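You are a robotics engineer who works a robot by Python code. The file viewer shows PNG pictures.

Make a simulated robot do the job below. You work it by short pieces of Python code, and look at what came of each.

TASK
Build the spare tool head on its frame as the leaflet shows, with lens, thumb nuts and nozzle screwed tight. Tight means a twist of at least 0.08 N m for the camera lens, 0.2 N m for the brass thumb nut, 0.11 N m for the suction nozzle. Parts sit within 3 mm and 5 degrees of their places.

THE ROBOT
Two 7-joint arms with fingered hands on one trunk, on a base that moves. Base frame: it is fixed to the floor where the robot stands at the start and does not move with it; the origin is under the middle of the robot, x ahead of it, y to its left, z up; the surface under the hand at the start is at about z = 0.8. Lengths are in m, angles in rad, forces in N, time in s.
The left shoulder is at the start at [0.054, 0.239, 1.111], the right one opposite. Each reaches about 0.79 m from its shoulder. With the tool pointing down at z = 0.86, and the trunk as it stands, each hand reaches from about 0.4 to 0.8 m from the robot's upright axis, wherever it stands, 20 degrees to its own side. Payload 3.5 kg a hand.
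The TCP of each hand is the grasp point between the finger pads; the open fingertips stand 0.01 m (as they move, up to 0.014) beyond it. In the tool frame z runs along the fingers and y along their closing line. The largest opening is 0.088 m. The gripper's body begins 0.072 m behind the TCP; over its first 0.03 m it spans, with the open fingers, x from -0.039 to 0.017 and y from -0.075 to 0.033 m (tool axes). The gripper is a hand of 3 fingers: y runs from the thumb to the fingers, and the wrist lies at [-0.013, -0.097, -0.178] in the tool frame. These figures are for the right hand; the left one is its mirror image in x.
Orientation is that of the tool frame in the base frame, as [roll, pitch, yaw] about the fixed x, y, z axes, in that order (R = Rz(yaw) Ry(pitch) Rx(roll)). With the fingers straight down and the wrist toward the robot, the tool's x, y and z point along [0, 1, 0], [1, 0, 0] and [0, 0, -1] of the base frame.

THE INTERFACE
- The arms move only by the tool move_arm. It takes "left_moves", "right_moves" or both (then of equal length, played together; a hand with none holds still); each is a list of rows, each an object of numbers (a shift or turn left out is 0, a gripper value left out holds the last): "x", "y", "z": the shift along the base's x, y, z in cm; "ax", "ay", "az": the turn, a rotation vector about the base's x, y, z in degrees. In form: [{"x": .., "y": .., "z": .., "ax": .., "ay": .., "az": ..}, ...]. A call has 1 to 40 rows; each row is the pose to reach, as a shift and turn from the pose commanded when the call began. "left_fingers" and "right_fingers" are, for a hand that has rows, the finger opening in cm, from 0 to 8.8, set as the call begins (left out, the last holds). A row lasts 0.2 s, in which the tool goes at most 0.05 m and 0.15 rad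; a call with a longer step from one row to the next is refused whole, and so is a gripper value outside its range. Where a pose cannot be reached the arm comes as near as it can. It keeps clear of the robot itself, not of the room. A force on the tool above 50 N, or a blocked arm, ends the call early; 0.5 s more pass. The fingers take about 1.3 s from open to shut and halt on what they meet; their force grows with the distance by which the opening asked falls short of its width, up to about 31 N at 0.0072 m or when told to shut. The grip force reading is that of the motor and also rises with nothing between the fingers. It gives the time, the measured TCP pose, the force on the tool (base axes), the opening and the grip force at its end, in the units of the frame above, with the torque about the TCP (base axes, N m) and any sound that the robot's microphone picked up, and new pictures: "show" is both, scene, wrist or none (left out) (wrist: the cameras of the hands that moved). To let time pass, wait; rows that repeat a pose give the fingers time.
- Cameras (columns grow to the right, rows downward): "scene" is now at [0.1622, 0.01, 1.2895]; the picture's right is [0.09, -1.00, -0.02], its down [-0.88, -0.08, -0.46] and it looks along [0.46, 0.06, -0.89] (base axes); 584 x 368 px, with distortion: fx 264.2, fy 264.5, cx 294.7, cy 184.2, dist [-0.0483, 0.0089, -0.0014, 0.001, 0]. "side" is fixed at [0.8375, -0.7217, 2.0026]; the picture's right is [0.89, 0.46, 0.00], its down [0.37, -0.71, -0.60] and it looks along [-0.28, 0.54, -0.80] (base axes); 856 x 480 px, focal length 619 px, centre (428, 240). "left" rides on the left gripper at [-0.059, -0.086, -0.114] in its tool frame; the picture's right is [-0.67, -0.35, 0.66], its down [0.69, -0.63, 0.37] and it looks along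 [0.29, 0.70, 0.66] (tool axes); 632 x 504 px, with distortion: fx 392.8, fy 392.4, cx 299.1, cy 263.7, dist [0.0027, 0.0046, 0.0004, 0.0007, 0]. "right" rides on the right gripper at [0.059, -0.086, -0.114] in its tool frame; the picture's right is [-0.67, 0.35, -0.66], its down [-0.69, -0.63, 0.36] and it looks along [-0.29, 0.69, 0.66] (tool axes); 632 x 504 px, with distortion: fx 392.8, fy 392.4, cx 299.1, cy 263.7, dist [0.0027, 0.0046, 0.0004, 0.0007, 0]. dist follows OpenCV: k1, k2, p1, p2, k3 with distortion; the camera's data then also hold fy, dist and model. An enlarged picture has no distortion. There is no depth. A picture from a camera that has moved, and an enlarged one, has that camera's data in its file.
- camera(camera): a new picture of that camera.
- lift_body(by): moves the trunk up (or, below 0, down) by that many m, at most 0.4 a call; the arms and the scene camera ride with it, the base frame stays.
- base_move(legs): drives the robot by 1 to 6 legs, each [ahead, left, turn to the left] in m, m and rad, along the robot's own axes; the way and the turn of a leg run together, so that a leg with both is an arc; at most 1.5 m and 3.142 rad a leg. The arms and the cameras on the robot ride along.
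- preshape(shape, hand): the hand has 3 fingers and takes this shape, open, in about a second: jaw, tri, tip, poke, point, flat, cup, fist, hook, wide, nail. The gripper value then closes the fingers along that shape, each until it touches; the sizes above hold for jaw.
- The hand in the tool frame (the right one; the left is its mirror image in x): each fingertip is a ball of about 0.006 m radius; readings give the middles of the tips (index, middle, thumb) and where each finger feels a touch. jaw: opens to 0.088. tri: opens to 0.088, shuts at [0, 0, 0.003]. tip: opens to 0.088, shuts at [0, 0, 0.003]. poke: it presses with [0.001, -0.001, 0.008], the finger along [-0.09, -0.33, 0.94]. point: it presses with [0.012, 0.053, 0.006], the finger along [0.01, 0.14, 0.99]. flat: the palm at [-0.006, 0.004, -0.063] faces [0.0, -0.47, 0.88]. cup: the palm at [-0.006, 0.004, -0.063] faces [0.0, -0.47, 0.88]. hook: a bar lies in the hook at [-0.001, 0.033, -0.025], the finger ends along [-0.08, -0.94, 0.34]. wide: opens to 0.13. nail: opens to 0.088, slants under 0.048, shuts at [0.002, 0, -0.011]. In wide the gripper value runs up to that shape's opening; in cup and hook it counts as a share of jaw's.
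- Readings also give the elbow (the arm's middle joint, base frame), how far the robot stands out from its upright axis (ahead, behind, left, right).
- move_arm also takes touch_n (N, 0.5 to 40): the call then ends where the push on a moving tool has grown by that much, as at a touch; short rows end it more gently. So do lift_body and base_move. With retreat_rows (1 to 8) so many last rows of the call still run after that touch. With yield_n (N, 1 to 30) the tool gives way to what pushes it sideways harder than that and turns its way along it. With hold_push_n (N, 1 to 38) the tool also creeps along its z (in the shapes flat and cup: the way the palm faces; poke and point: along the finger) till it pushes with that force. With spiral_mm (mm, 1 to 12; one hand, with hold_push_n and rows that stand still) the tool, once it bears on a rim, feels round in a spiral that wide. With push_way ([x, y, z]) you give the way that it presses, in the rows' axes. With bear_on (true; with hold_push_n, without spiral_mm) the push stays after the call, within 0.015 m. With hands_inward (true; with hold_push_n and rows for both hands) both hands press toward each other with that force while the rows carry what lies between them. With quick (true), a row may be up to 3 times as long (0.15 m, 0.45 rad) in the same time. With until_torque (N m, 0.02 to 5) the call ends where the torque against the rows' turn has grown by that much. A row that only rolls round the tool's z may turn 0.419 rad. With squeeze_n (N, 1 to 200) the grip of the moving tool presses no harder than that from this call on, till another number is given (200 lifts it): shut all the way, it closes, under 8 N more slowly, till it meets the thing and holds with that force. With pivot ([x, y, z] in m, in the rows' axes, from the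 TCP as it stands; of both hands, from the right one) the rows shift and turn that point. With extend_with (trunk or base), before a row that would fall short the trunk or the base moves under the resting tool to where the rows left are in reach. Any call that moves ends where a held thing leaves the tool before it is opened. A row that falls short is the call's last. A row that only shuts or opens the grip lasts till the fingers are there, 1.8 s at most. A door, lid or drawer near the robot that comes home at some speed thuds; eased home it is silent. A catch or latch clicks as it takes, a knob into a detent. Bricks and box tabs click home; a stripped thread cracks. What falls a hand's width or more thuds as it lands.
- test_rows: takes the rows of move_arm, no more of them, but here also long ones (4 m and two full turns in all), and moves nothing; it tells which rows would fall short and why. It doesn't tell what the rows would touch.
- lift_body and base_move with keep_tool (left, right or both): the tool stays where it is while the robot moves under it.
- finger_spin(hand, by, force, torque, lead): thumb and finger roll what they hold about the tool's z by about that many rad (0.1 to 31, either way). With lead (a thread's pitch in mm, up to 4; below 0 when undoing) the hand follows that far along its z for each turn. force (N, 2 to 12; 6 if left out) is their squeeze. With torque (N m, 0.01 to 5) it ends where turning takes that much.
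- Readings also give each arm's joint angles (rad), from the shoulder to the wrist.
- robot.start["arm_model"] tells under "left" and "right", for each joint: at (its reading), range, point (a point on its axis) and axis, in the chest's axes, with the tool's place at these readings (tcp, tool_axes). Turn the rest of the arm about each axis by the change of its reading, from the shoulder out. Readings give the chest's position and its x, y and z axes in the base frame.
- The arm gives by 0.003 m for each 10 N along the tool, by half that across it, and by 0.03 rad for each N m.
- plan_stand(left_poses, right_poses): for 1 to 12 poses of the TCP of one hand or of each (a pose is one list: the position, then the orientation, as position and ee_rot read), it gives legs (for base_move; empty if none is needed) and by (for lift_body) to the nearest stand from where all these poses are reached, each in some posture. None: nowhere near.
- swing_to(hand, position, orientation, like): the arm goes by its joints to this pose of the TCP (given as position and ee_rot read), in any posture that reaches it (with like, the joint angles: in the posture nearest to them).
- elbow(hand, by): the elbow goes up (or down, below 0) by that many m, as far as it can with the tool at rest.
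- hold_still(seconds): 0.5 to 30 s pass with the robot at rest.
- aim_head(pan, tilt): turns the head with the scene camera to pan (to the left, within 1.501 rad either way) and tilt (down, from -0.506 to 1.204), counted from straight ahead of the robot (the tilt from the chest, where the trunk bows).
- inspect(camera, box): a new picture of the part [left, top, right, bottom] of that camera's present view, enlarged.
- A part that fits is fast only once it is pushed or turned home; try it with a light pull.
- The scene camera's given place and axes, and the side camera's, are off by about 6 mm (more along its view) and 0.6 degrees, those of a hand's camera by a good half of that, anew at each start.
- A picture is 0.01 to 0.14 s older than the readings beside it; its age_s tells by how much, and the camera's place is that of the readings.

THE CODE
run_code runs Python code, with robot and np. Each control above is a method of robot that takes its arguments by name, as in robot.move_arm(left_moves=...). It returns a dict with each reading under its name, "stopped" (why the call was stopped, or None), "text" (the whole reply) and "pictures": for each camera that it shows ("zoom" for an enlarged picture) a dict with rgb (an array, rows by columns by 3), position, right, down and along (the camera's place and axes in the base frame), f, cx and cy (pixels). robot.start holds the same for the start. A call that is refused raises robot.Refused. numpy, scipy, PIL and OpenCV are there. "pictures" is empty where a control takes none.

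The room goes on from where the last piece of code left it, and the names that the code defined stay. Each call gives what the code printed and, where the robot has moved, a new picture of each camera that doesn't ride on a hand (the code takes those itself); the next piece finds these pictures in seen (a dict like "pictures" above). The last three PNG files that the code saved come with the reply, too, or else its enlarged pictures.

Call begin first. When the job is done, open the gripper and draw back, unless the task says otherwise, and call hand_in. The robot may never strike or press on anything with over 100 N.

Request:
begin()

```text
The code runs in /workdir/runs/start0.
t: 0.0
left_position: [0.3359, 0.4557, 1.0529]
left_ee_rot: [-3.141, 0.001, 1.569]
left_ft_force: [0.9, -1.3, -0.8]
left_moment: [0.01, 0.01, 0.0]
left_gripper_width: 0.0878
left_grasp_force: 0.0
left_shape: jaw
left_fingertips: [[-0.0039, 0.0492, 0.0019], [0.0087, 0.0497, 0.0031], [0.0003, -0.0504, 0.0019]]
left_joint angles: [-0.634, 1.367, 1.281, 2.206, 2.115, -1.67, 0.845]
left_elbow: [-0.016, 0.5306, 1.1086]
right_position: [0.3371, 0.0645, 1.1688]
right_ee_rot: [-3.14, 0.001, 1.571]
right_ft_force: [0.7, 0.0, 0.4]
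right_moment: [-0.01, -0.01, 0.0]
right_gripper_width: 0.0876
right_grasp_force: 0.1
right_shape: jaw
right_fingertips: [[0.0048, 0.049, 0.0021], [-0.0085, 0.0497, 0.0032], [0.0, -0.0505, 0.0002]]
right_joint angles: [2.525, 0.654, -1.288, 1.923, -2.033, 1.998, -1.969]
right_elbow: [0.2878, -0.2323, 1.3564]
trunk travel left (down, up): [-0.19, 0.265]
robot x, y, heading: [0.0032, -0.0017, 0.003]
stands out: [0.401, 0.23, 0.599, 0.301]
chest position: [0.0275, 0.003, 1.1104]
chest axes: [[0.9825, -0.0003, -0.1862], [0.0, 1.0, -0.0018], [0.1862, 0.0018, 0.9825]]
head pan, tilt: [0.096, 0.902]
at 0 s; pictures: scene, side
```

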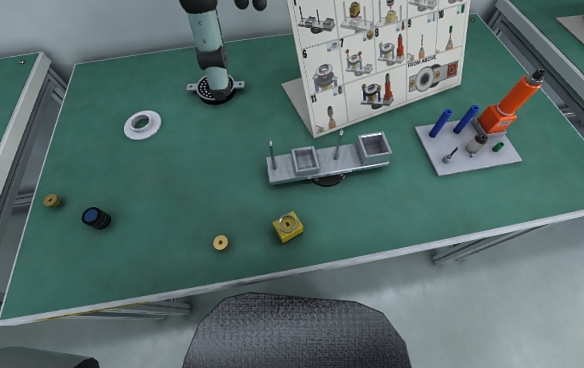

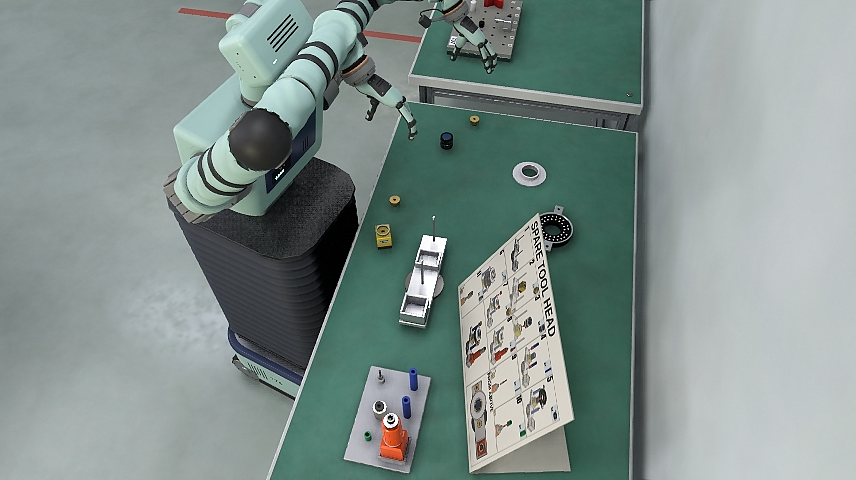

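```python
print(robot.start.keys())
r=robot.aim_head(pan=-0.35,tilt=0.6)
print(r['text'])
print({k:v for k,v in r['pictures']['scene'].items() if k!='rgb'})
print(robot.start['arm_model'])
```

```text
dict_keys(['stopped', 'text', 't', 'left_position', 'left_ee_rot', 'left_ft_force', 'left_moment', 'left_gripper_width', 'left_grasp_force', 'left_shape', 'left_fingertips', 'left_joint angles', 'left_elbow', 'right_position', 'right_ee_rot', 'right_ft_force', 'right_moment', 'right_gripper_width', 'right_grasp_force', 'right_shape', 'right_fingertips', 'right_joint angles', 'right_elbow', 'trunk travel left (down, up)', 'robot x, y, heading', 'stands out', 'chest position', 'chest axes', 'head pan, tilt', 'pictures', 'arm_model'])
t: 1.1
left_position: [0.3362, 0.4557, 1.053]
left_ee_rot: [-3.141, 0.001, 1.569]
left_ft_force: [0.2, 0.4, 0.2]
left_moment: [-0.02, 0.03, -0.03]
left_gripper_width: 0.0878
left_grasp_force: 0.0
left_shape: jaw
left_fingertips: [[-0.0039, 0.0492, 0.0019], [0.0087, 0.0497, 0.0031], [0.0003, -0.0504, 0.0019]]
left_joint angles: [-0.634, 1.368, 1.281, 2.203, 2.117, -1.67, 0.845]
left_elbow: [-0.016, 0.5306, 1.1086]
right_position: [0.3374, 0.0646, 1.1684]
right_ee_rot: [-3.138, 0.003, 1.571]
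right_ft_force: [-1.4, -0.3, -0.3]
right_moment: [0.0, 0.04, 0.0]
right_gripper_width: 0.0876
right_grasp_force: 0.0
right_shape: jaw
right_fingertips: [[0.0048, 0.049, 0.0021], [-0.0085, 0.0497, 0.0032], [0.0, -0.0505, 0.0002]]
right_joint angles: [2.525, 0.653, -1.29, 1.922, -2.033, 1.997, -1.969]
right_elbow: [0.289, -0.2323, 1.358]
trunk travel left (down, up): [-0.19, 0.265]
robot x, y, heading: [0.0032, -0.0017, 0.003]
stands out: [0.401, 0.23, 0.599, 0.301]
chest position: [0.0275, 0.0031, 1.1104]
chest axes: [[0.9825, -0.0003, -0.1862], [0.0, 1.0, -0.0019], [0.1862, 0.0018, 0.9825]]
head pan, tilt: [-0.112, 0.763]
cut short: leg 1
{'position': array([ 0.1716, -0.0073,  1.2995]), 'right': array([-0.1104, -0.9936,  0.0228]), 'down': array([-0.8093,  0.0765, -0.5824]), 'along': array([ 0.577 , -0.0827, -0.8126]), 'f': 264.2, 'cx': 294.7, 'cy': 184.2, 'fy': 264.5, 'dist': array([-0.0483,  0.0089, -0.0014,  0.001 ,  0.    ]), 'model': 'radial', 'age_s': 0.031}
{'left': {'at': [-0.63338, 1.36712, 1.2816, 2.20522, 2.11482, -1.67028, 0.84439], 'range': [[-1.15192, 2.96706], [-0.40143, 2.56563], [-2.56563, 2.56563], [0.03491, 2.51327], [-2.86234, 2.86234], [-2.86234, 2.86234], [-3.00197, 3.00197]], 'point': [[0.0375, 0.171, 0.0012], [0.0257, 0.2372, 0.005], [-0.0001, 0.3232, -0.0051], [-0.0394, 0.5322, -0.0107], [0.0353, 0.5292, 0.0494], [0.1818, 0.4651, 0.16], [0.2225, 0.4652, 0.123]], 'axis': [[0.0009, -0.9548, -0.2972], [0.8071, 0.1762, -0.5635], [0.2858, -0.9517, 0.1118], [0.6263, 0.0973, -0.7735], [-0.7536, 0.3297, -0.5687], [-0.8056, -0.5745, -0.1451], [-0.7407, -0.0016, 0.6718]], 'slides': [False, False, False, False, False, False, False], 'tcp': [0.3102, 0.4528, 0.0034], 'tool_axes': [[0.0003, 1.0, 0.0027], [0.9823, -0.0008, 0.1873], [0.1873, 0.0026, -0.9823]]}, 'right':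 {'at': [2.52636, 0.65397, -1.28823, 1.92318, -2.03401, 1.99788, -1.96838], 'range': [[-1.15192, 2.96706], [-0.40143, 2.56563], [-2.56563, 2.56563], [0.03491, 2.51327], [-2.86234, 2.86234], [-2.86234, 2.86234], [-3.00197, 3.00197]], 'point': [[0.0376, -0.175, 0.0006], [0.0491, -0.2318, 0.035], [0.0979, -0.2414, 0.1105], [0.2106, -0.2352, 0.2908], [0.2047, -0.14, 0.3013], [0.1619, 0.0474, 0.2725], [0.2026, 0.0475, 0.2355]], 'axis': [[-0.0003, -0.9559, 0.2938], [0.8178, -0.1693, -0.5501], [0.5398, -0.106, 0.8351], [-0.841, -0.1105, 0.5296], [-0.2203, 0.9641, -0.1486], [-0.1675, 0.3378, -0.9262], [0.7398, 0.0027, -0.6728]], 'slides': [False, False, False, False, False, False, False], 'tcp': [0.2901, 0.0607, 0.1158], 'tool_axes': [[-0.0011, 1.0, 0.0029], [0.9826, 0.0005, 0.1859], [0.1859, 0.003, -0.9826]]}}
at 1 s; pictures: scene, side
```

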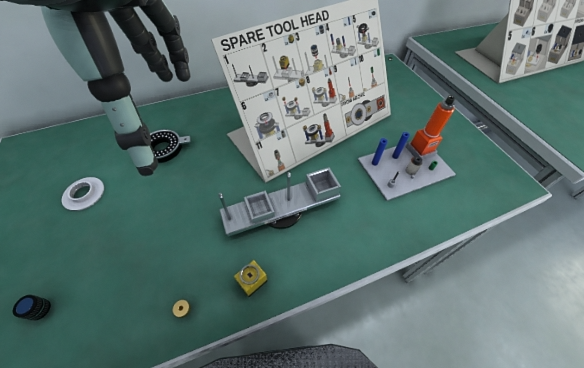

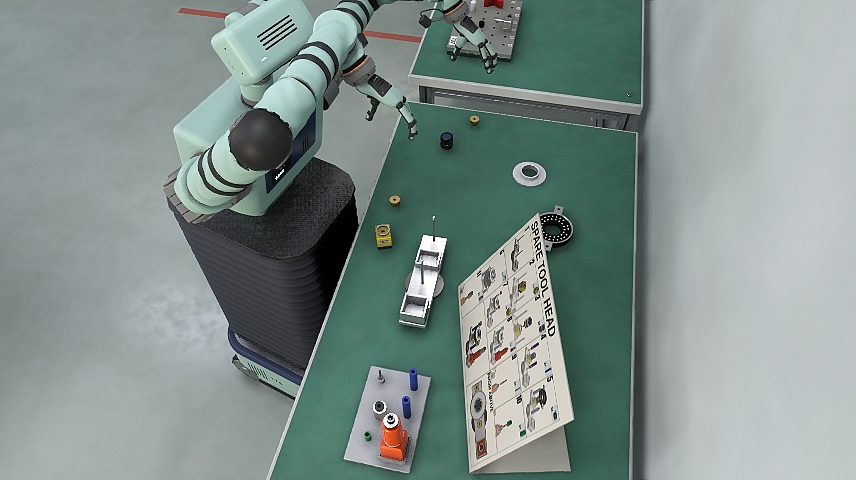

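```python
from PIL import Image
import cv2, os
def save(p,name):
    Image.fromarray(p['rgb'] if isinstance(p,dict) else p).save(name)
def zoom(cam,box,name=None):
    r=robot.inspect(camera=cam,box=box)
    p=r['pictures']['zoom']
    if name: save(p,name)
    return p
p=zoom('scene',[205,0,405,185],'a.png'); print(p['rgb'].shape,{k:v for k,v in p.items() if k!='rgb'})
p=zoom('scene',[215,35,305,115],'b.png')
p=zoom('scene',[300,10,390,90],'c.png')
```

```text
(372, 584, 3) {'position': array([ 0.1716, -0.0073,  1.2995]), 'right': array([-0.1104, -0.9936,  0.0228]), 'down': array([-0.8093,  0.0765, -0.5824]), 'along': array([ 0.577 , -0.0827, -0.8126]), 'f': 518.8, 'cx': 271.4, 'cy': 370.4, 'age_s': 0.031}
at 1 s; pictures: a.png, b.png, c.png
```

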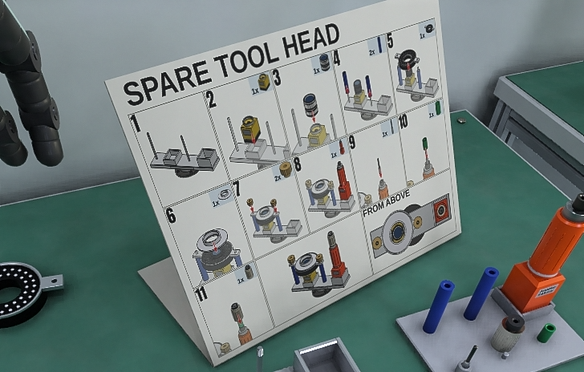

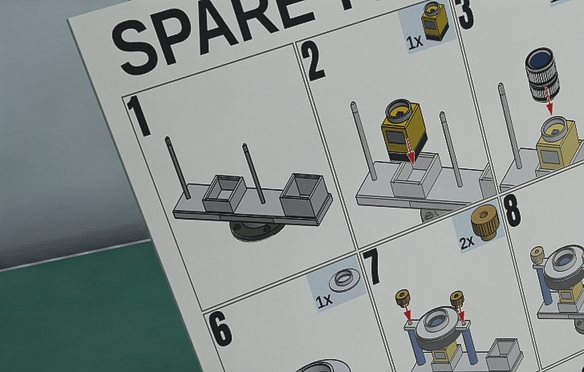

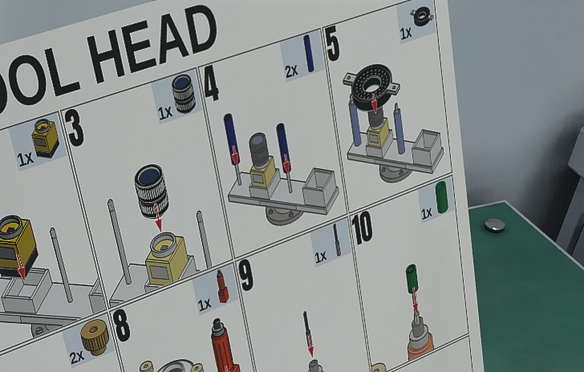

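```python
def mosaic(ps,cols=2):
    ims=[p['rgb'] if isinstance(p,dict) else p for p in ps]
    h=max(i.shape[0] for i in ims); w=max(i.shape[1] for i in ims)
    rows=(len(ims)+cols-1)//cols
    M=np.zeros((rows*h,cols*w,3),np.uint8)
    for k,i in enumerate(ims):
        M[(k//cols)*h:(k//cols)*h+i.shape[0],(k%cols)*w:(k%cols)*w+i.shape[1]]=i
    return M
bs=[[235,92,325,148],[290,68,380,124],[245,125,335,181],[310,88,400,144]]
save(mosaic([zoom('scene',b) for b in bs]),'a.png')
bs=[[235,35,315,85],[290,20,380,76],[300,95,360,150],[335,90,395,135]]
save(mosaic([zoom('scene',b) for b in bs]),'b.png')
```

```text
at 1 s; pictures: a.png, b.png
```

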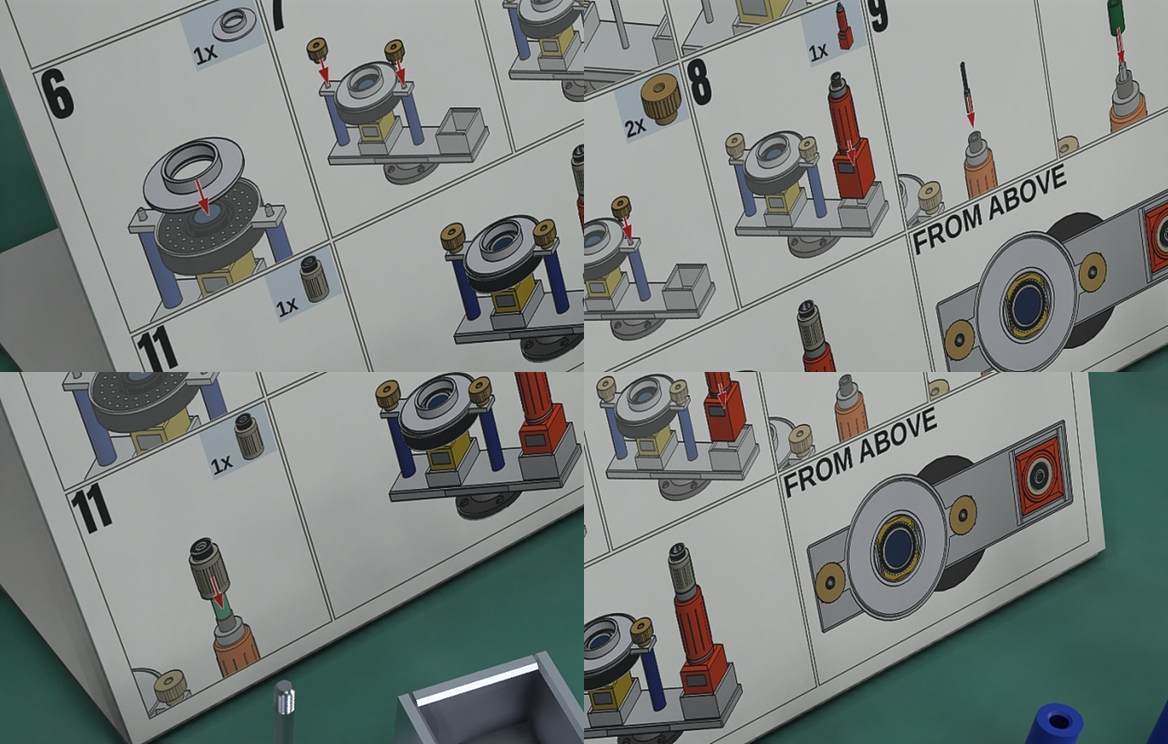

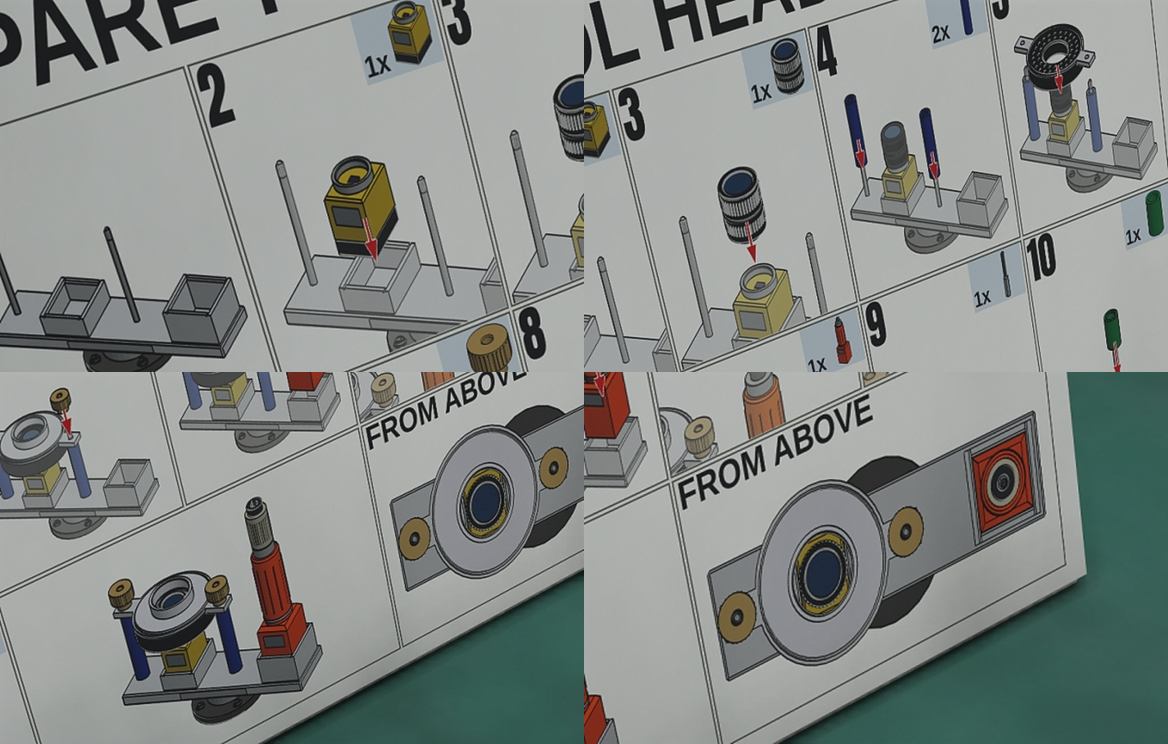

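```python
bs=[[205,155,350,245],[350,90,470,205],[220,250,285,300],[155,285,210,325]]
save(mosaic([zoom('scene',b) for b in bs]),'a.png')
bs=[[0,280,70,330],[50,168,115,215],[130,120,200,170],[375,140,445,195]]
save(mosaic([zoom('scene',b) for b in bs]),'b.png')
bs=[[340,205,480,335],[335,355,455,475],[420,105,500,160],[490,150,600,255]]
save(mosaic([zoom('side',b) for b in bs]),'c.png')
```

```text
at 1 s; pictures: a.png, b.png, c.png
```

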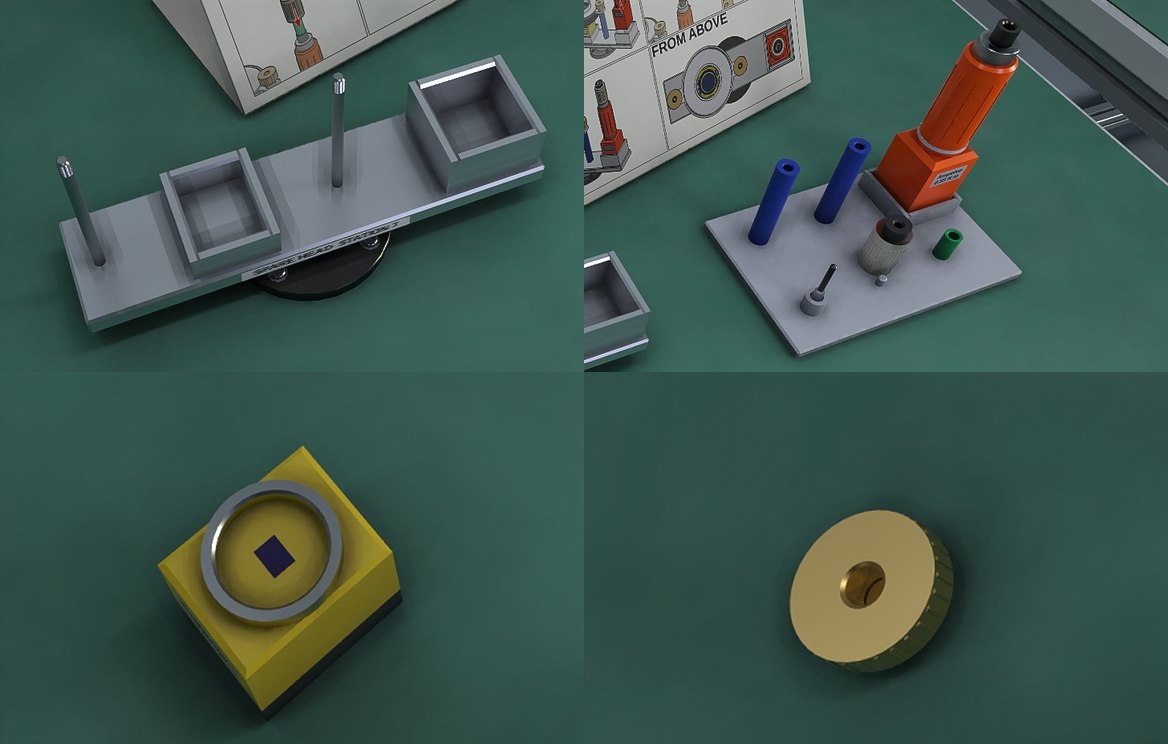

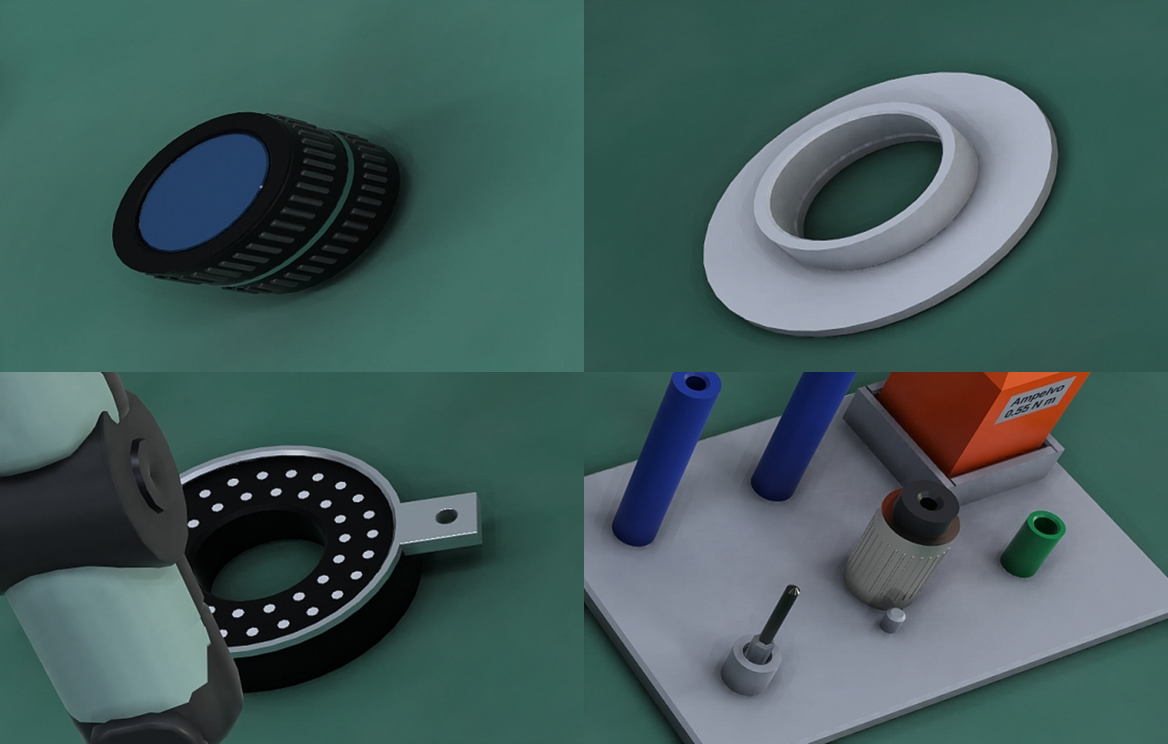

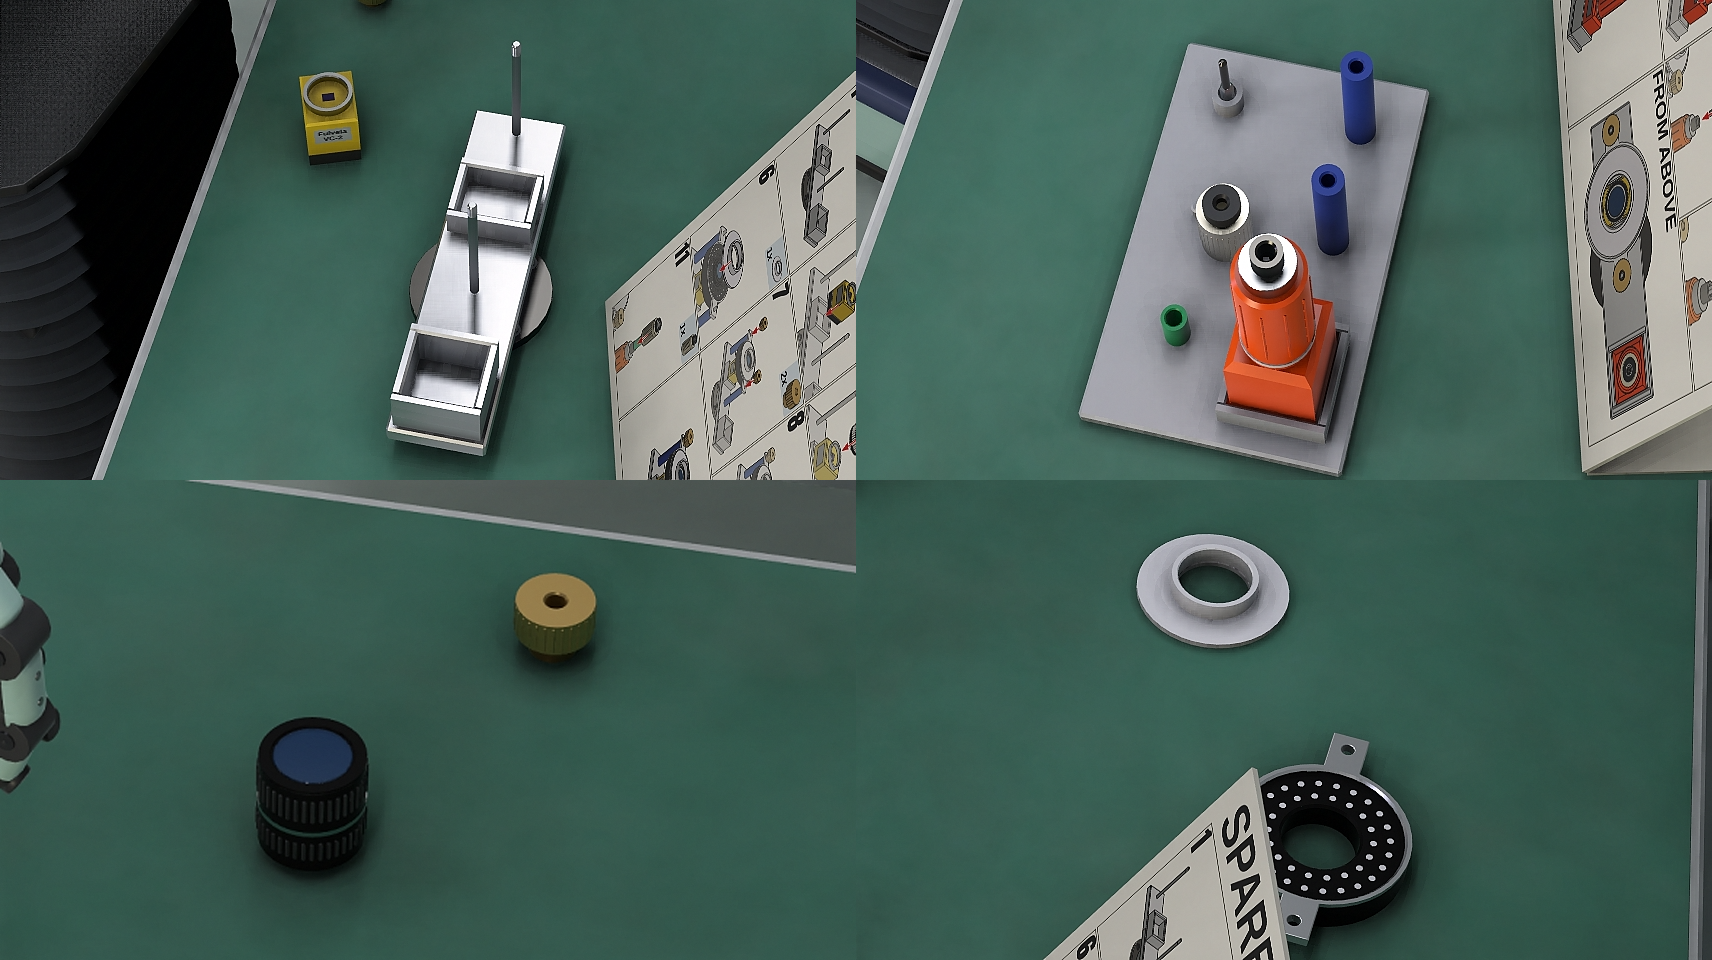

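```python
import time
from scipy.spatial.transform import Rotation as Rot
from scipy.optimize import least_squares
np.set_printoptions(precision=4,suppress=True,linewidth=160)
def Kof(p): return np.array([[p['f'],0,p['cx']],[0,p.get('fy',p['f']),p['cy']],[0,0,1.]])
def Rof(p): return np.array([p['right'],p['down'],p['along']]).T
def ray(p,u,v):
    if 'dist' in p and p['dist'] is not None:
        x,y=cv2.undistortPoints(np.array([[[u,v]]],float),Kof(p),np.array(p['dist'],float))[0,0]
    else:
        x,y=(u-p['cx'])/p['f'],(v-p['cy'])/p.get('fy',p['f'])
    d=Rof(p)@np.array([x,y,1.]); return np.array(p['position'],float),d/np.linalg.norm(d)
def proj(p,X):
    X=np.atleast_2d(np.array(X,float)); c=(X-np.array(p['position']))@np.linalg.inv(Rof(p)).T
    d=np.array(p['dist'],float) if p.get('dist') is not None else np.zeros(5)
    return cv2.projectPoints(c,np.zeros(3),np.zeros(3),Kof(p),d)[0][:,0]
def onz(p,u,v,z):
    o,d=ray(p,u,v); return o+d*(z-o[2])/d[2]
def tri(*obs):
    A=np.zeros((3,3));b=np.zeros(3);rs=[ray(*o) for o in obs]
    for o,d in rs:
        M=np.eye(3)-np.outer(d,d);A+=M;b+=M@o
    X=np.linalg.solve(A,b)
    return X,np.array([np.linalg.norm(np.cross(X-o,d)) for o,d in rs])*1000
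S=[zoom('scene',b) for b in [[205,155,350,245],[350,90,470,205],[220,250,285,300],[155,285,210,325],[0,280,70,330],[50,168,115,215],[130,120,200,170],[375,140,445,195]]]
D=[zoom('side',b) for b in [[340,205,480,335],[335,355,455,475],[420,105,500,160],[490,150,600,255]]]
T={'rodL':((S[0],64,160),(D[0],516,44)),'rodR':((S[0],339,76),(D[0],472,206)),
'rodLbase':((S[0],99,262),(D[0],516,133)),'rodRbase':((S[0],337,184),(D[0],474,291)),
'cam':((S[2],272,180),(D[0],328,92)),
'sp1':((S[1],788-584,167),(D[1],1356-856,66)),'sp2':((S[1],860-584,146),(D[1],1328-856,180)),
'drv':((S[1],1008-584,26),(D[1],1267-856,256)),'noz':((S[1],898-584,224),(D[1],1221-856,203)),
'slv':((S[1],954-584,236),(D[1],1174-856,316)),'bit':((S[1],834-584,266),(D[1],1222-856,61)),
'lens':((S[4],204,192),(D[2],313,755-480)),'dif':((S[5],855-584,176),(D[3],1215-856,575-480)),
'ringhole':((S[6],446,516-372),(D[3],1294-856,920-480))}
for k,o in T.items(): print(k,*tri(*o))
print('nut1',onz(S[3],862-584,584-372,0.82),'nut2',onz(D[2],555,600-480,0.82),'ringhole2',onz(D[3],1347-856,749-480,0.82))
save(S[0],'a.png')
```

```text
rodL [0.4386 0.083  0.909 ] [3.1589 3.1589]
rodR [ 0.4725 -0.0408  0.9115] [2.352 2.352]
rodLbase [0.4386 0.0846 0.8151] [2.9785 2.9785]
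rodRbase [ 0.4722 -0.0398  0.8186] [1.9133 1.9133]
cam [0.3183 0.0457 0.8291] [0.2063 0.2063]
sp1 [ 0.5695 -0.2649  0.8785] [1.5099 1.5099]
sp2 [ 0.5853 -0.3234  0.8791] [1.0818 1.0818]
drv [ 0.5986 -0.3964  0.9671] [1.6119 1.6119]
noz [ 0.5371 -0.3464  0.8465] [0.6913 0.6913]
slv [ 0.5394 -0.3998  0.8252] [0.1026 0.1026]
bit [ 0.5009 -0.2834  0.8508] [0.1957 0.1957]
lens [0.3017 0.433  0.8106] [6.5552 6.5552]
dif [0.5521 0.4302 0.7981] [7.4091 7.4091]
ringhole [0.6854 0.2044 0.8086] [6.0714 6.0714]
nut1 [0.2752 0.1635 0.82  ] nut2 [0.3451 0.5152 0.82  ] ringhole2 [0.6703 0.3108 0.82  ]
at 1 s; pictures: a.png
```

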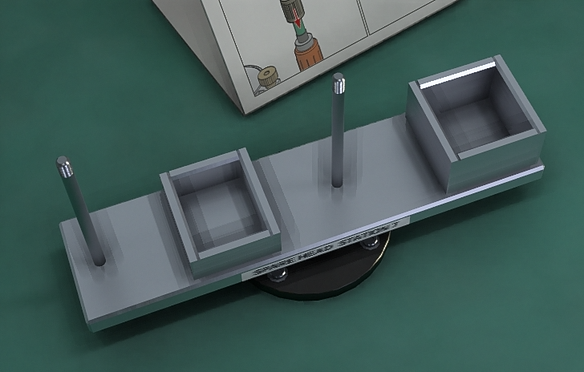

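```python
def cam(c): return robot.camera(camera=c)['pictures'][c]
pl,pr=cam('left'),cam('right')
save(mosaic([pl,pr]),'a.png')
print({k:v for k,v in pr.items() if k!='rgb'})
c=[onz(S[2],u,v,0.83) for u,v in [(158,565),(303,446),(392,552),(248,678)]]
c=[onz(S[2],u,v-372,0.83) for u,v in [(158,565),(303,446),(392,552),(248,678)]]
print(np.array(c)); print(np.linalg.norm(c[1]-c[0]),np.linalg.norm(c[2]-c[1]),np.degrees(np.arctan2(*(c[1]-c[0])[1::-1])))
def Rdown(yaw):  # yaw in deg: direction of tool y in base frame
    return Rot.from_euler('xyz',[np.pi,0,np.pi/2+np.radians(yaw)])
def pose6(p,yaw): return [float(x) for x in p]+[float(x) for x in Rdown(yaw).as_euler('xyz')]
for h,nm,p,y in [('right','cam',[0.318,0.046,0.82],60),('right','cam',[0.318,0.046,0.82],-30),('left','cam',[0.318,0.046,0.82],-30),('left','cam',[0.318,0.046,0.82],-120),('right','pocket',[0.455,0.02,0.85],15),('right','pocket',[0.455,0.02,0.85],105),('left','pocket',[0.455,0.02,0.85],15),('left','pocket',[0.455,0.02,0.85],-75),('left','lens',[0.3,0.44,0.82],30),('left','nut1',[0.275,0.165,0.81],-40),('left','ring',[0.68,0.26,0.81],0),('right','drv',[0.6,-0.396,0.93],15),('right','top',[0.5,-0.12,1.1],15)]:
    r=robot.plan_stand(**{h+'_poses':[pose6(p,y)]})
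    print(h,nm,y,r['text'].replace('\n',' | '))
```

```text
{'position': array([0.25  , 0.1229, 1.2824]), 'right': array([ 0.352 , -0.6696,  0.6539]), 'down': array([-0.6309, -0.6858, -0.3628]), 'along': array([ 0.6915, -0.2848, -0.6638]), 'f': 392.8, 'cx': 299.1, 'cy': 263.7, 'fy': 392.4, 'dist': array([0.0027, 0.0046, 0.0004, 0.0007, 0.    ]), 'model': 'radial', 'age_s': 0.028}
[[0.3179 0.073  0.83  ]
 [0.3436 0.0378 0.83  ]
 [0.3151 0.017  0.83  ]
 [0.2896 0.0516 0.83  ]]
0.04355998183106682 0.03525914194040809 -53.826649365219275
right cam 60 legs: [] | by: 0.0
right cam -30 legs: [] | by: 0.0
left cam -30 legs: [] | by: 0.0
left cam -120 legs: [] | by: 0.0
right pocket 15 legs: [] | by: 0.0
right pocket 105 legs: [] | by: 0.0
left pocket 15 legs: [] | by: 0.0
left pocket -75 legs: [] | by: 0.0
left lens 30 legs: [] | by: 0.0
left nut1 -40 legs: [] | by: 0.1
left ring 0 legs: [[0.075, 0.0, 0.0]] | by: 0.0
right drv 15 legs: [] | by: 0.0
right top 15 legs: [] | by: 0.0
at 1 s; pictures: scene, side, a.png
```

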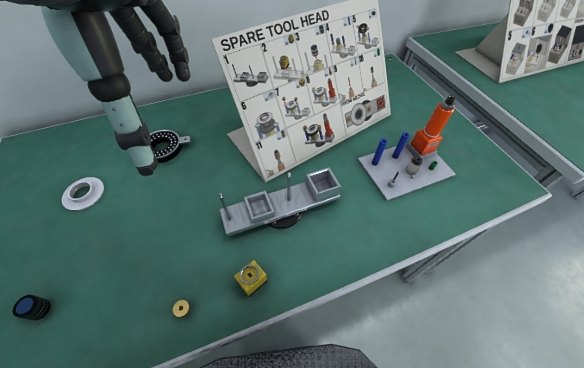

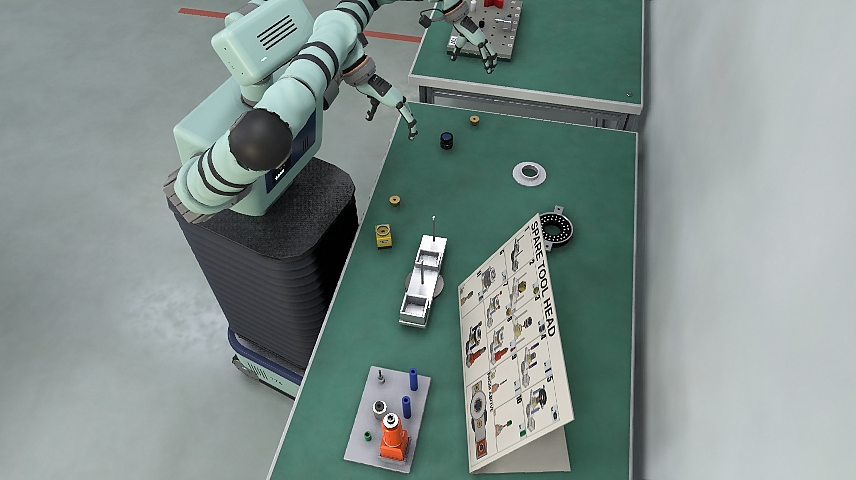

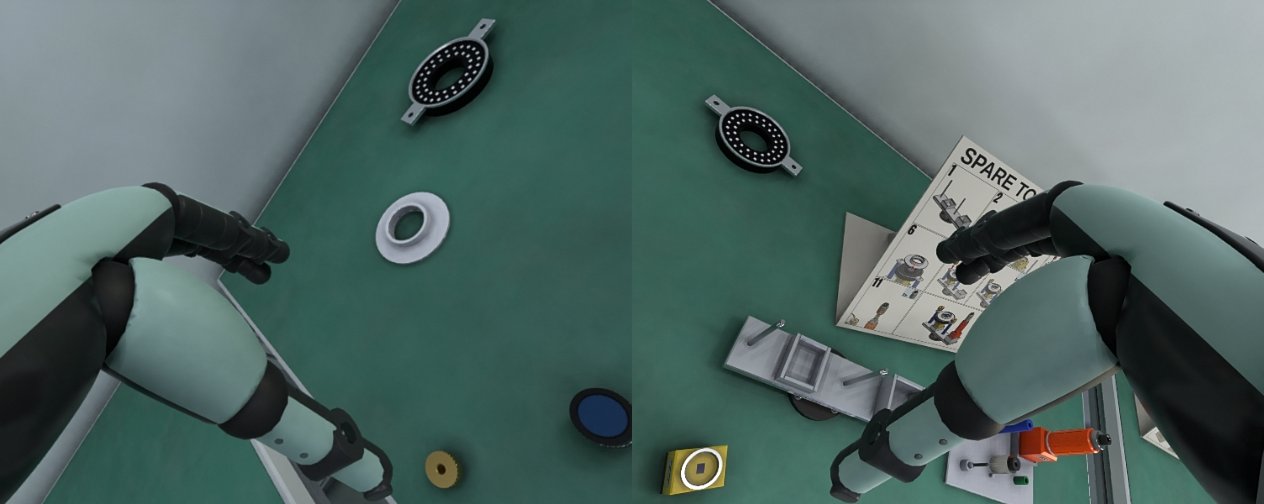

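```python
sc,sd=seen['scene'],seen['side']
print('TL',*tri((sc,212,38),(sd,539,213),(pr,330,135)))
print('BL',*tri((sc,265,182),(sd,458,286),(pr,205,325)))
print('BR',*tri((sc,392,113),(sd,470,472)))
print('TR',onz(sd,573,420,1.05))
ST=dict(robot.start)
def upd(r):
    global ST
    ST={**ST,**{k:v for k,v in r.items() if k!='pictures'}}; return r
def P(h): return np.array(ST[h+'_position'],float)
def RR(h): return Rot.from_euler('xyz',ST[h+'_ee_rot'])
def yawof(R):
    y=R.as_matrix()[:,1]; return np.degrees(np.arctan2(y[1],y[0]))
def brief(r,h):
    R=Rot.from_euler('xyz',r[h+'_ee_rot']); z=R.as_matrix()[:,2]
    print(f"[{h}] t={r['t']} p={np.array(r[h+'_position'])} yaw={yawof(R):.1f} zdir={z[:2]} F={r[h+'_ft_force']} M={r[h+'_moment']} w={r[h+'_gripper_width']} g={r[h+'_grasp_force']} stop={r['stopped']}")
    known=('t','trunk travel','robot x','stands out','chest','head pan')
    for l in r['text'].split('\n'):
        k=l.split(':')[0]
        if k in ('t',) or l.startswith(known[1:]): continue
        if any(k==s+'_'+n for s in('left','right') for n in('position','ee_rot','ft_force','moment','gripper_width','grasp_force','shape','fingertips','joint angles','elbow')): continue
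        print('   >',l)
def mkrows(dp,drv,step=0.03,astep=0.12,n=None):
    dp=np.array(dp,float);drv=np.array(drv,float)
    if n is None: n=max(1,int(np.ceil(max(np.linalg.norm(dp)/step,np.linalg.norm(drv)/astep))))
    return [row(dp*(i+1)/n,drv*(i+1)/n) for i in range(n)]
def row(dp,drv=(0,0,0)):
    a=np.degrees(drv); return dict(x=float(dp[0]*100),y=float(dp[1]*100),z=float(dp[2]*100),ax=float(a[0]),ay=float(a[1]),az=float(a[2]))
def delta(h,p,R):
    if R is None: R=RR(h)
    if not isinstance(R,Rot): R=Rdown(R)
    return (np.array(p,float)-P(h) if p is not None else np.zeros(3)),(R*RR(h).inv()).as_rotvec()
def test(h,wps):
    rows=[]
    for p,R in wps:
        dp,dr=delta(h,p,R); rows.append(row(dp,dr))
    print(robot.test_rows(**{h+'_moves':rows})['text'])
def mv(h,rows,fingers=None,quiet=False,**kw):
    a={h+'_moves':rows}
    if fingers is not None: a[h+'_fingers']=fingers
    r=upd(robot.move_arm(**a,**kw))
    if not quiet or r['stopped']: brief(r,h)
    return r
def go(h,p,R=None,step=0.03,astep=0.12,fingers=None,quiet=False,**kw):
    dp,dr=delta(h,p,R)
    return mv(h,mkrows(dp,dr,step,astep),fingers,quiet,**kw)
def rel(h,dp,dyaw=0,step=0.03,astep=0.12,fingers=None,n=None,quiet=False,**kw):
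    return mv(h,mkrows(dp,[0,0,np.radians(dyaw)],step,astep,n),fingers,quiet,**kw)
def still(h,s=0.5):
    r=upd(robot.hold_still(seconds=s)); brief(r,h); return r
still('right')
test('right',[([0.33,-0.05,1.05],20),([0.318,0.046,0.92],36),([0.318,0.046,0.82],36),([0.318,0.046,0.95],36),([0.455,0.02,0.98],105),([0.455,0.02,0.85],105)])
test('left',[([0.33,0.2,1.0],-30),([0.318,0.046,0.92],-54),([0.318,0.046,0.82],-54),([0.318,0.046,0.95],-54),([0.455,0.02,0.98],15),([0.455,0.02,0.85],15)])
test('right',[([0.33,-0.1,1.1],10),([0.42,-0.25,1.1],10)])
```

```text
TL [0.6723 0.076  1.062 ] [8.9455 3.5806 5.8387]
BL [0.5372 0.0027 0.798 ] [8.0597 3.5727 9.7561]
BR [ 0.745  -0.3675  0.8079] [1.5358 1.5358]
TR [ 0.8737 -0.2924  1.05  ]
[right] t=1.6 p=[0.3374 0.0646 1.1684] yaw=0.0 zdir=[-0.0036 -0.003 ] F=[0.3, -0.2, -0.6] M=[-0.03, 0.01, 0.02] w=0.0876 g=0.0 stop=None
   > left_mean force: [0.37, -0.28, 0.03]
   > right_mean force: [-0.04, -0.3, 0.46]
right hand would fall short: row 1, 2, 3 (row 1: joint 4 at its end (1 is at the shoulder); short by 0.009 m and 0.017 rad; another posture of the arm reaches the last pose; with extend_with the robot looks for a place from which the rows are in reach)
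right fingertips at the last pose, as now bent (base frame): [[0.436, 0.065, 0.85], [0.449, 0.07, 0.849], [0.466, -0.029, 0.85]]
left hand would fall short: row 1, 2, 3, 4, 5, 6 (row 1: joint 1, 4 at its end (1 is at the shoulder); short by 0.106 m and 0.209 rad; another posture of the arm reaches the last pose; with extend_with the robot looks for a place from which the rows are in reach)
left fingertips at the last pose, as now bent (base frame): [[0.502, 0.028, 0.85], [0.499, 0.042, 0.849], [0.405, 0.007, 0.851]]
every row is in reach
right fingertips at the last pose, as now bent (base frame): [[0.466, -0.237, 1.1], [0.469, -0.251, 1.099], [0.369, -0.26, 1.1]]
at 2 s; pictures: scene, side
```

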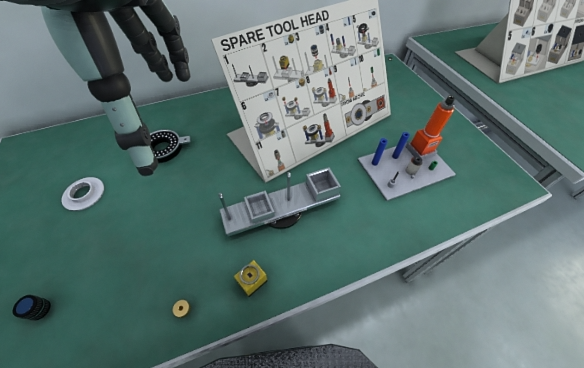

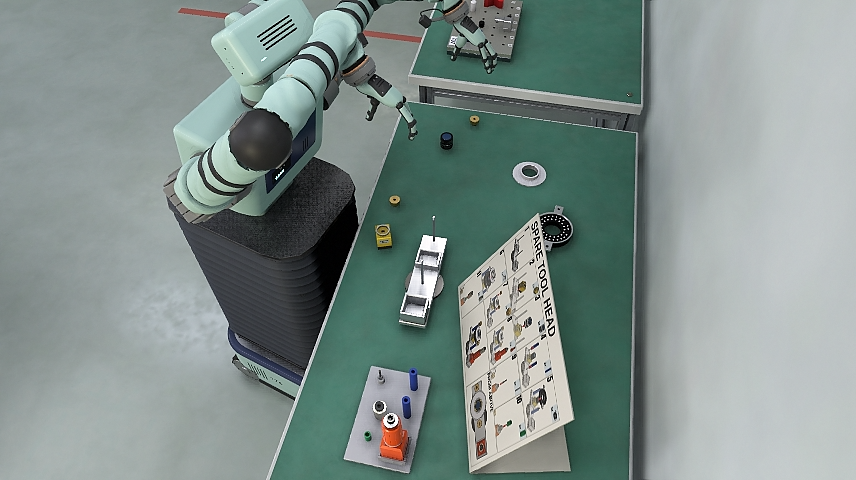

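```python
go('right',[0.40,-0.22,1.12],10)
r=upd(robot.base_move(legs=[[-0.10,0,0]])); print(r['text'])
test('left',[([0.33,0.25,1.0],-30),([0.318,0.046,0.92],-54),([0.318,0.046,0.82],-54),([0.318,0.046,0.95],-54),([0.455,0.02,0.98],15),([0.455,0.02,0.85],15)])
test('right',[([0.33,-0.05,1.05],20),([0.318,0.046,0.92],36),([0.318,0.046,0.82],36),([0.318,0.046,0.95],36),([0.455,0.02,0.98],105),([0.455,0.02,0.85],105)])
test('right',[([0.33,-0.05,1.05],-20),([0.318,0.046,0.92],-54),([0.318,0.046,0.82],-54),([0.318,0.046,0.95],-54),([0.455,0.02,0.98],15),([0.455,0.02,0.85],15)])
r=upd(robot.aim_head(pan=0.0,tilt=0.8)); print(r['head pan, tilt'],r['stopped'])
```

```text
[right] t=4.1 p=[ 0.4012 -0.2205  1.1197] yaw=9.8 zdir=[0.0032 0.0026] F=[0.7, -0.5, 0.2] M=[0.0, 0.0, 0.01] w=0.0877 g=0.1 stop=None
   > right joints allow a turn about the tool's z of: [5.585, -0.349]
t: 5.8
left_position: [0.2337, 0.4566, 1.0519]
left_ee_rot: [-3.139, 0.001, 1.569]
left_ft_force: [0.7, 0.5, -0.3]
left_moment: [0.03, -0.03, -0.01]
left_gripper_width: 0.0878
left_grasp_force: 0.1
left_shape: jaw
left_fingertips: [[-0.0039, 0.0492, 0.0019], [0.0087, 0.0497, 0.0031], [0.0003, -0.0504, 0.0019]]
left_joint angles: [-0.632, 1.37, 1.276, 2.199, 2.114, -1.667, 0.841]
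left_elbow: [-0.1126, 0.5328, 1.1077]
right_position: [0.3006, -0.2182, 1.12]
right_ee_rot: [3.138, -0.002, 1.744]
right_ft_force: [-0.3, 0.6, -1.3]
right_moment: [-0.01, 0.03, 0.01]
right_gripper_width: 0.0877
right_grasp_force: 0.0
right_shape: jaw
right_fingertips: [[0.0048, 0.049, 0.0021], [-0.0085, 0.0497, 0.0032], [0.0, -0.0505, 0.0002]]
right_joint angles: [2.1, 1.709, -1.278, 2.361, -1.93, 1.587, -2.597]
right_elbow: [0.0716, -0.4954, 1.2466]
trunk travel left (down, up): [-0.19, 0.265]
robot x, y, heading: [-0.1012, 0.0003, 0.001]
stands out: [0.467, 0.23, 0.598, 0.564]
chest position: [-0.0736, 0.0019, 1.1101]
chest axes: [[0.9826, 0.0009, -0.1857], [-0.001, 1.0, -0.0006], [0.1857, 0.0008, 0.9826]]
head pan, tilt: [-0.113, 0.763]
every row is in reach
left fingertips at the last pose, as now bent (base frame): [[0.503, 0.027, 0.851], [0.5, 0.041, 0.85], [0.406, 0.006, 0.852]]
right hand would fall short: row 5, 6 (row 5: joint 7 at its end (1 is at the shoulder); short by 0.079 m and 0.681 rad; another posture of the arm reaches the last pose; with extend_with the robot looks for a place from which the rows are in reach)
right fingertips at the last pose, as now bent (base frame): [[0.436, 0.065, 0.849], [0.449, 0.069, 0.848], [0.466, -0.03, 0.85]]
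every row is in reach
right fingertips at the last pose, as now bent (base frame): [[0.499, 0.036, 0.849], [0.504, 0.023, 0.848], [0.405, 0.006, 0.85]]
[0.0, 0.799] None
at 7 s; pictures: scene, side
```

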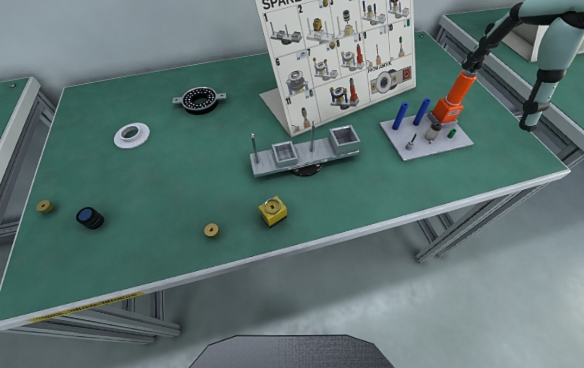

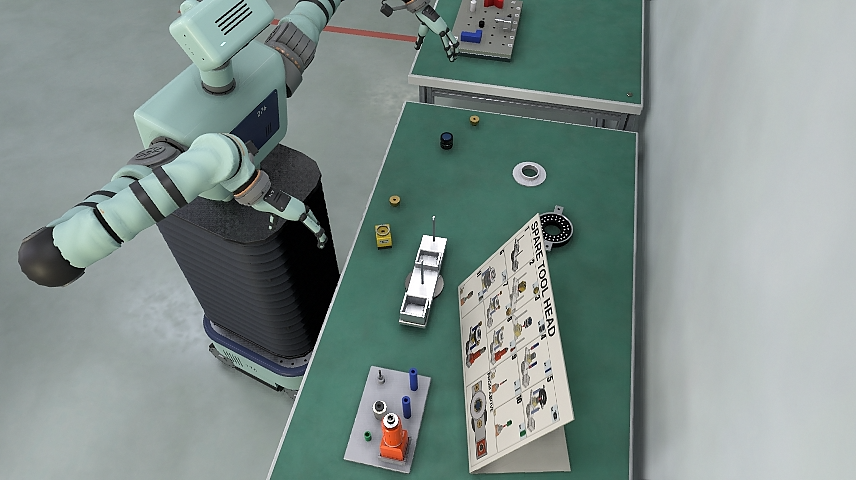

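```python
SZ={'scene':(584,368),'side':(856,480),'left':(632,504),'right':(632,504)}
def look(c,X,mag=6,full=None):
    p=full if full is not None else cam(c)
    u,v=proj(p,X)[0]; W,H=SZ[c]; w,h=W/mag,H/mag
    if not(0<u<W and 0<v<H): print('out of view',c,X,u,v)
    l=min(max(u-w/2,0),W-w); t=min(max(v-h/2,0),H-h)
    z=zoom(c,[int(round(l)),int(round(t)),int(round(l+w)),int(round(t+h))]); z['cam']=c
    z['st']={k:ST[k] for k in ('left_position','left_ee_rot','right_position','right_ee_rot','chest position','chest axes','head pan, tilt')}
    return z
MS={}
def show(name,ps,cols=2,fn='a.png'):
    ims=[p['rgb'] if 'draw' not in p else p['draw'] for p in ps]
    MS[name]=(ps,cols,max(i.shape[1] for i in ims),max(i.shape[0] for i in ims)); save(mosaic(ims,cols),fn)
def mp(name,u,v):
    ps,cols,w,h=MS[name]; i,j=int(u//w),int(v//h); return (ps[j*cols+i],u-i*w,v-j*h)
rodL=np.array([0.4386,0.083,0.909]);rodR=np.array([0.4725,-0.0408,0.9115]);camb=np.array([0.318,0.046,0.83])
go('left',[0.33,0.25,1.02],-20,quiet=True)
V=[]
for p,y in [([0.40,0.07,0.99],0),([0.42,0.08,0.99],-55),([0.37,0.0,0.99],30)]:
    go('left',p,y); still('left')
    V.append(cam('left'))
    V.append(look('left',rodL)); V.append(look('left',rodR)); V.append(look('left',[0.455,0.02,0.835],3))
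show('v1',V[0:4],2,'a.png');show('v2',V[4:8],2,'b.png');show('v3',V[8:12],2,'c.png')
```

```text
[left] t=11.0 p=[0.3753 0.1327 0.9993] yaw=-7.0 zdir=[ 0.0016 -0.0002] F=[0.1, 0.7, 0.1] M=[-0.02, 0.04, 0.01] w=0.0878 g=0.0 stop=None
   > left hand out of reach, approached as far as the arm can: row 5 (row 5: joint 2 at its end (1 is at the shoulder); short by 0.012 m and 0.017 rad)
   > left joints allow a turn about the tool's z of: [1.396, 0.0]
[left] t=11.6 p=[0.3755 0.1313 0.9999] yaw=-7.1 zdir=[ 0.0016 -0.0002] F=[-0.2, 0.0, -0.4] M=[0.03, 0.02, -0.01] w=0.0878 g=0.1 stop=None
   > left_mean force: [-0.03, -0.11, -0.06]
   > right_mean force: [-0.33, 0.4, -0.22]
[left] t=12.3 p=[0.3816 0.1248 0.9992] yaw=-13.6 zdir=[-0.0015  0.0004] F=[-0.2, 0.0, -0.4] M=[0.01, -0.01, 0.02] w=0.0878 g=0.0 stop=None
   > left hand out of reach, approached as far as the arm can: row 2 (row 2: joint 1, 2 at its end (1 is at the shoulder); short by 0.011 m and 0.122 rad)
   > left joints allow a turn about the tool's z of: [1.047, 0.0]
[left] t=12.8 p=[0.3815 0.1253 0.9988] yaw=-13.6 zdir=[-0.0015  0.0004] F=[-0.4, -0.1, 0.3] M=[0.01, 0.0, 0.03] w=0.0878 g=0.0 stop=None
   > left_mean force: [-0.07, -0.23, -0.26]
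   > right_mean force: [-0.1, -0.31, 0.1]
[left] t=13.1 p=[0.3804 0.1243 1.0008] yaw=-13.6 zdir=[-0.0015  0.0004] F=[-0.8, 0.4, 0.3] M=[0.02, 0.01, 0.0] w=0.0878 g=0.1 stop=None
   > left hand out of reach, approached as far as the arm can: row 1 (row 1: joint 1, 2 at its end (1 is at the shoulder); short by 0.017 m and 0.105 rad)
   > left joints allow a turn about the tool's z of: [1.047, 0.0]
[left] t=13.6 p=[0.3805 0.1244 1.0008] yaw=-13.6 zdir=[-0.0015  0.0004] F=[0.0, -0.2, 0.2] M=[0.01, -0.01, 0.0] w=0.0878 g=0.0 stop=None
   > left_mean force: [0.11, 0.22, 0.25]
   > right_mean force: [0.32, 0.4, -0.02]
at 14 s; pictures: scene, side, a.png, b.png, c.png
```

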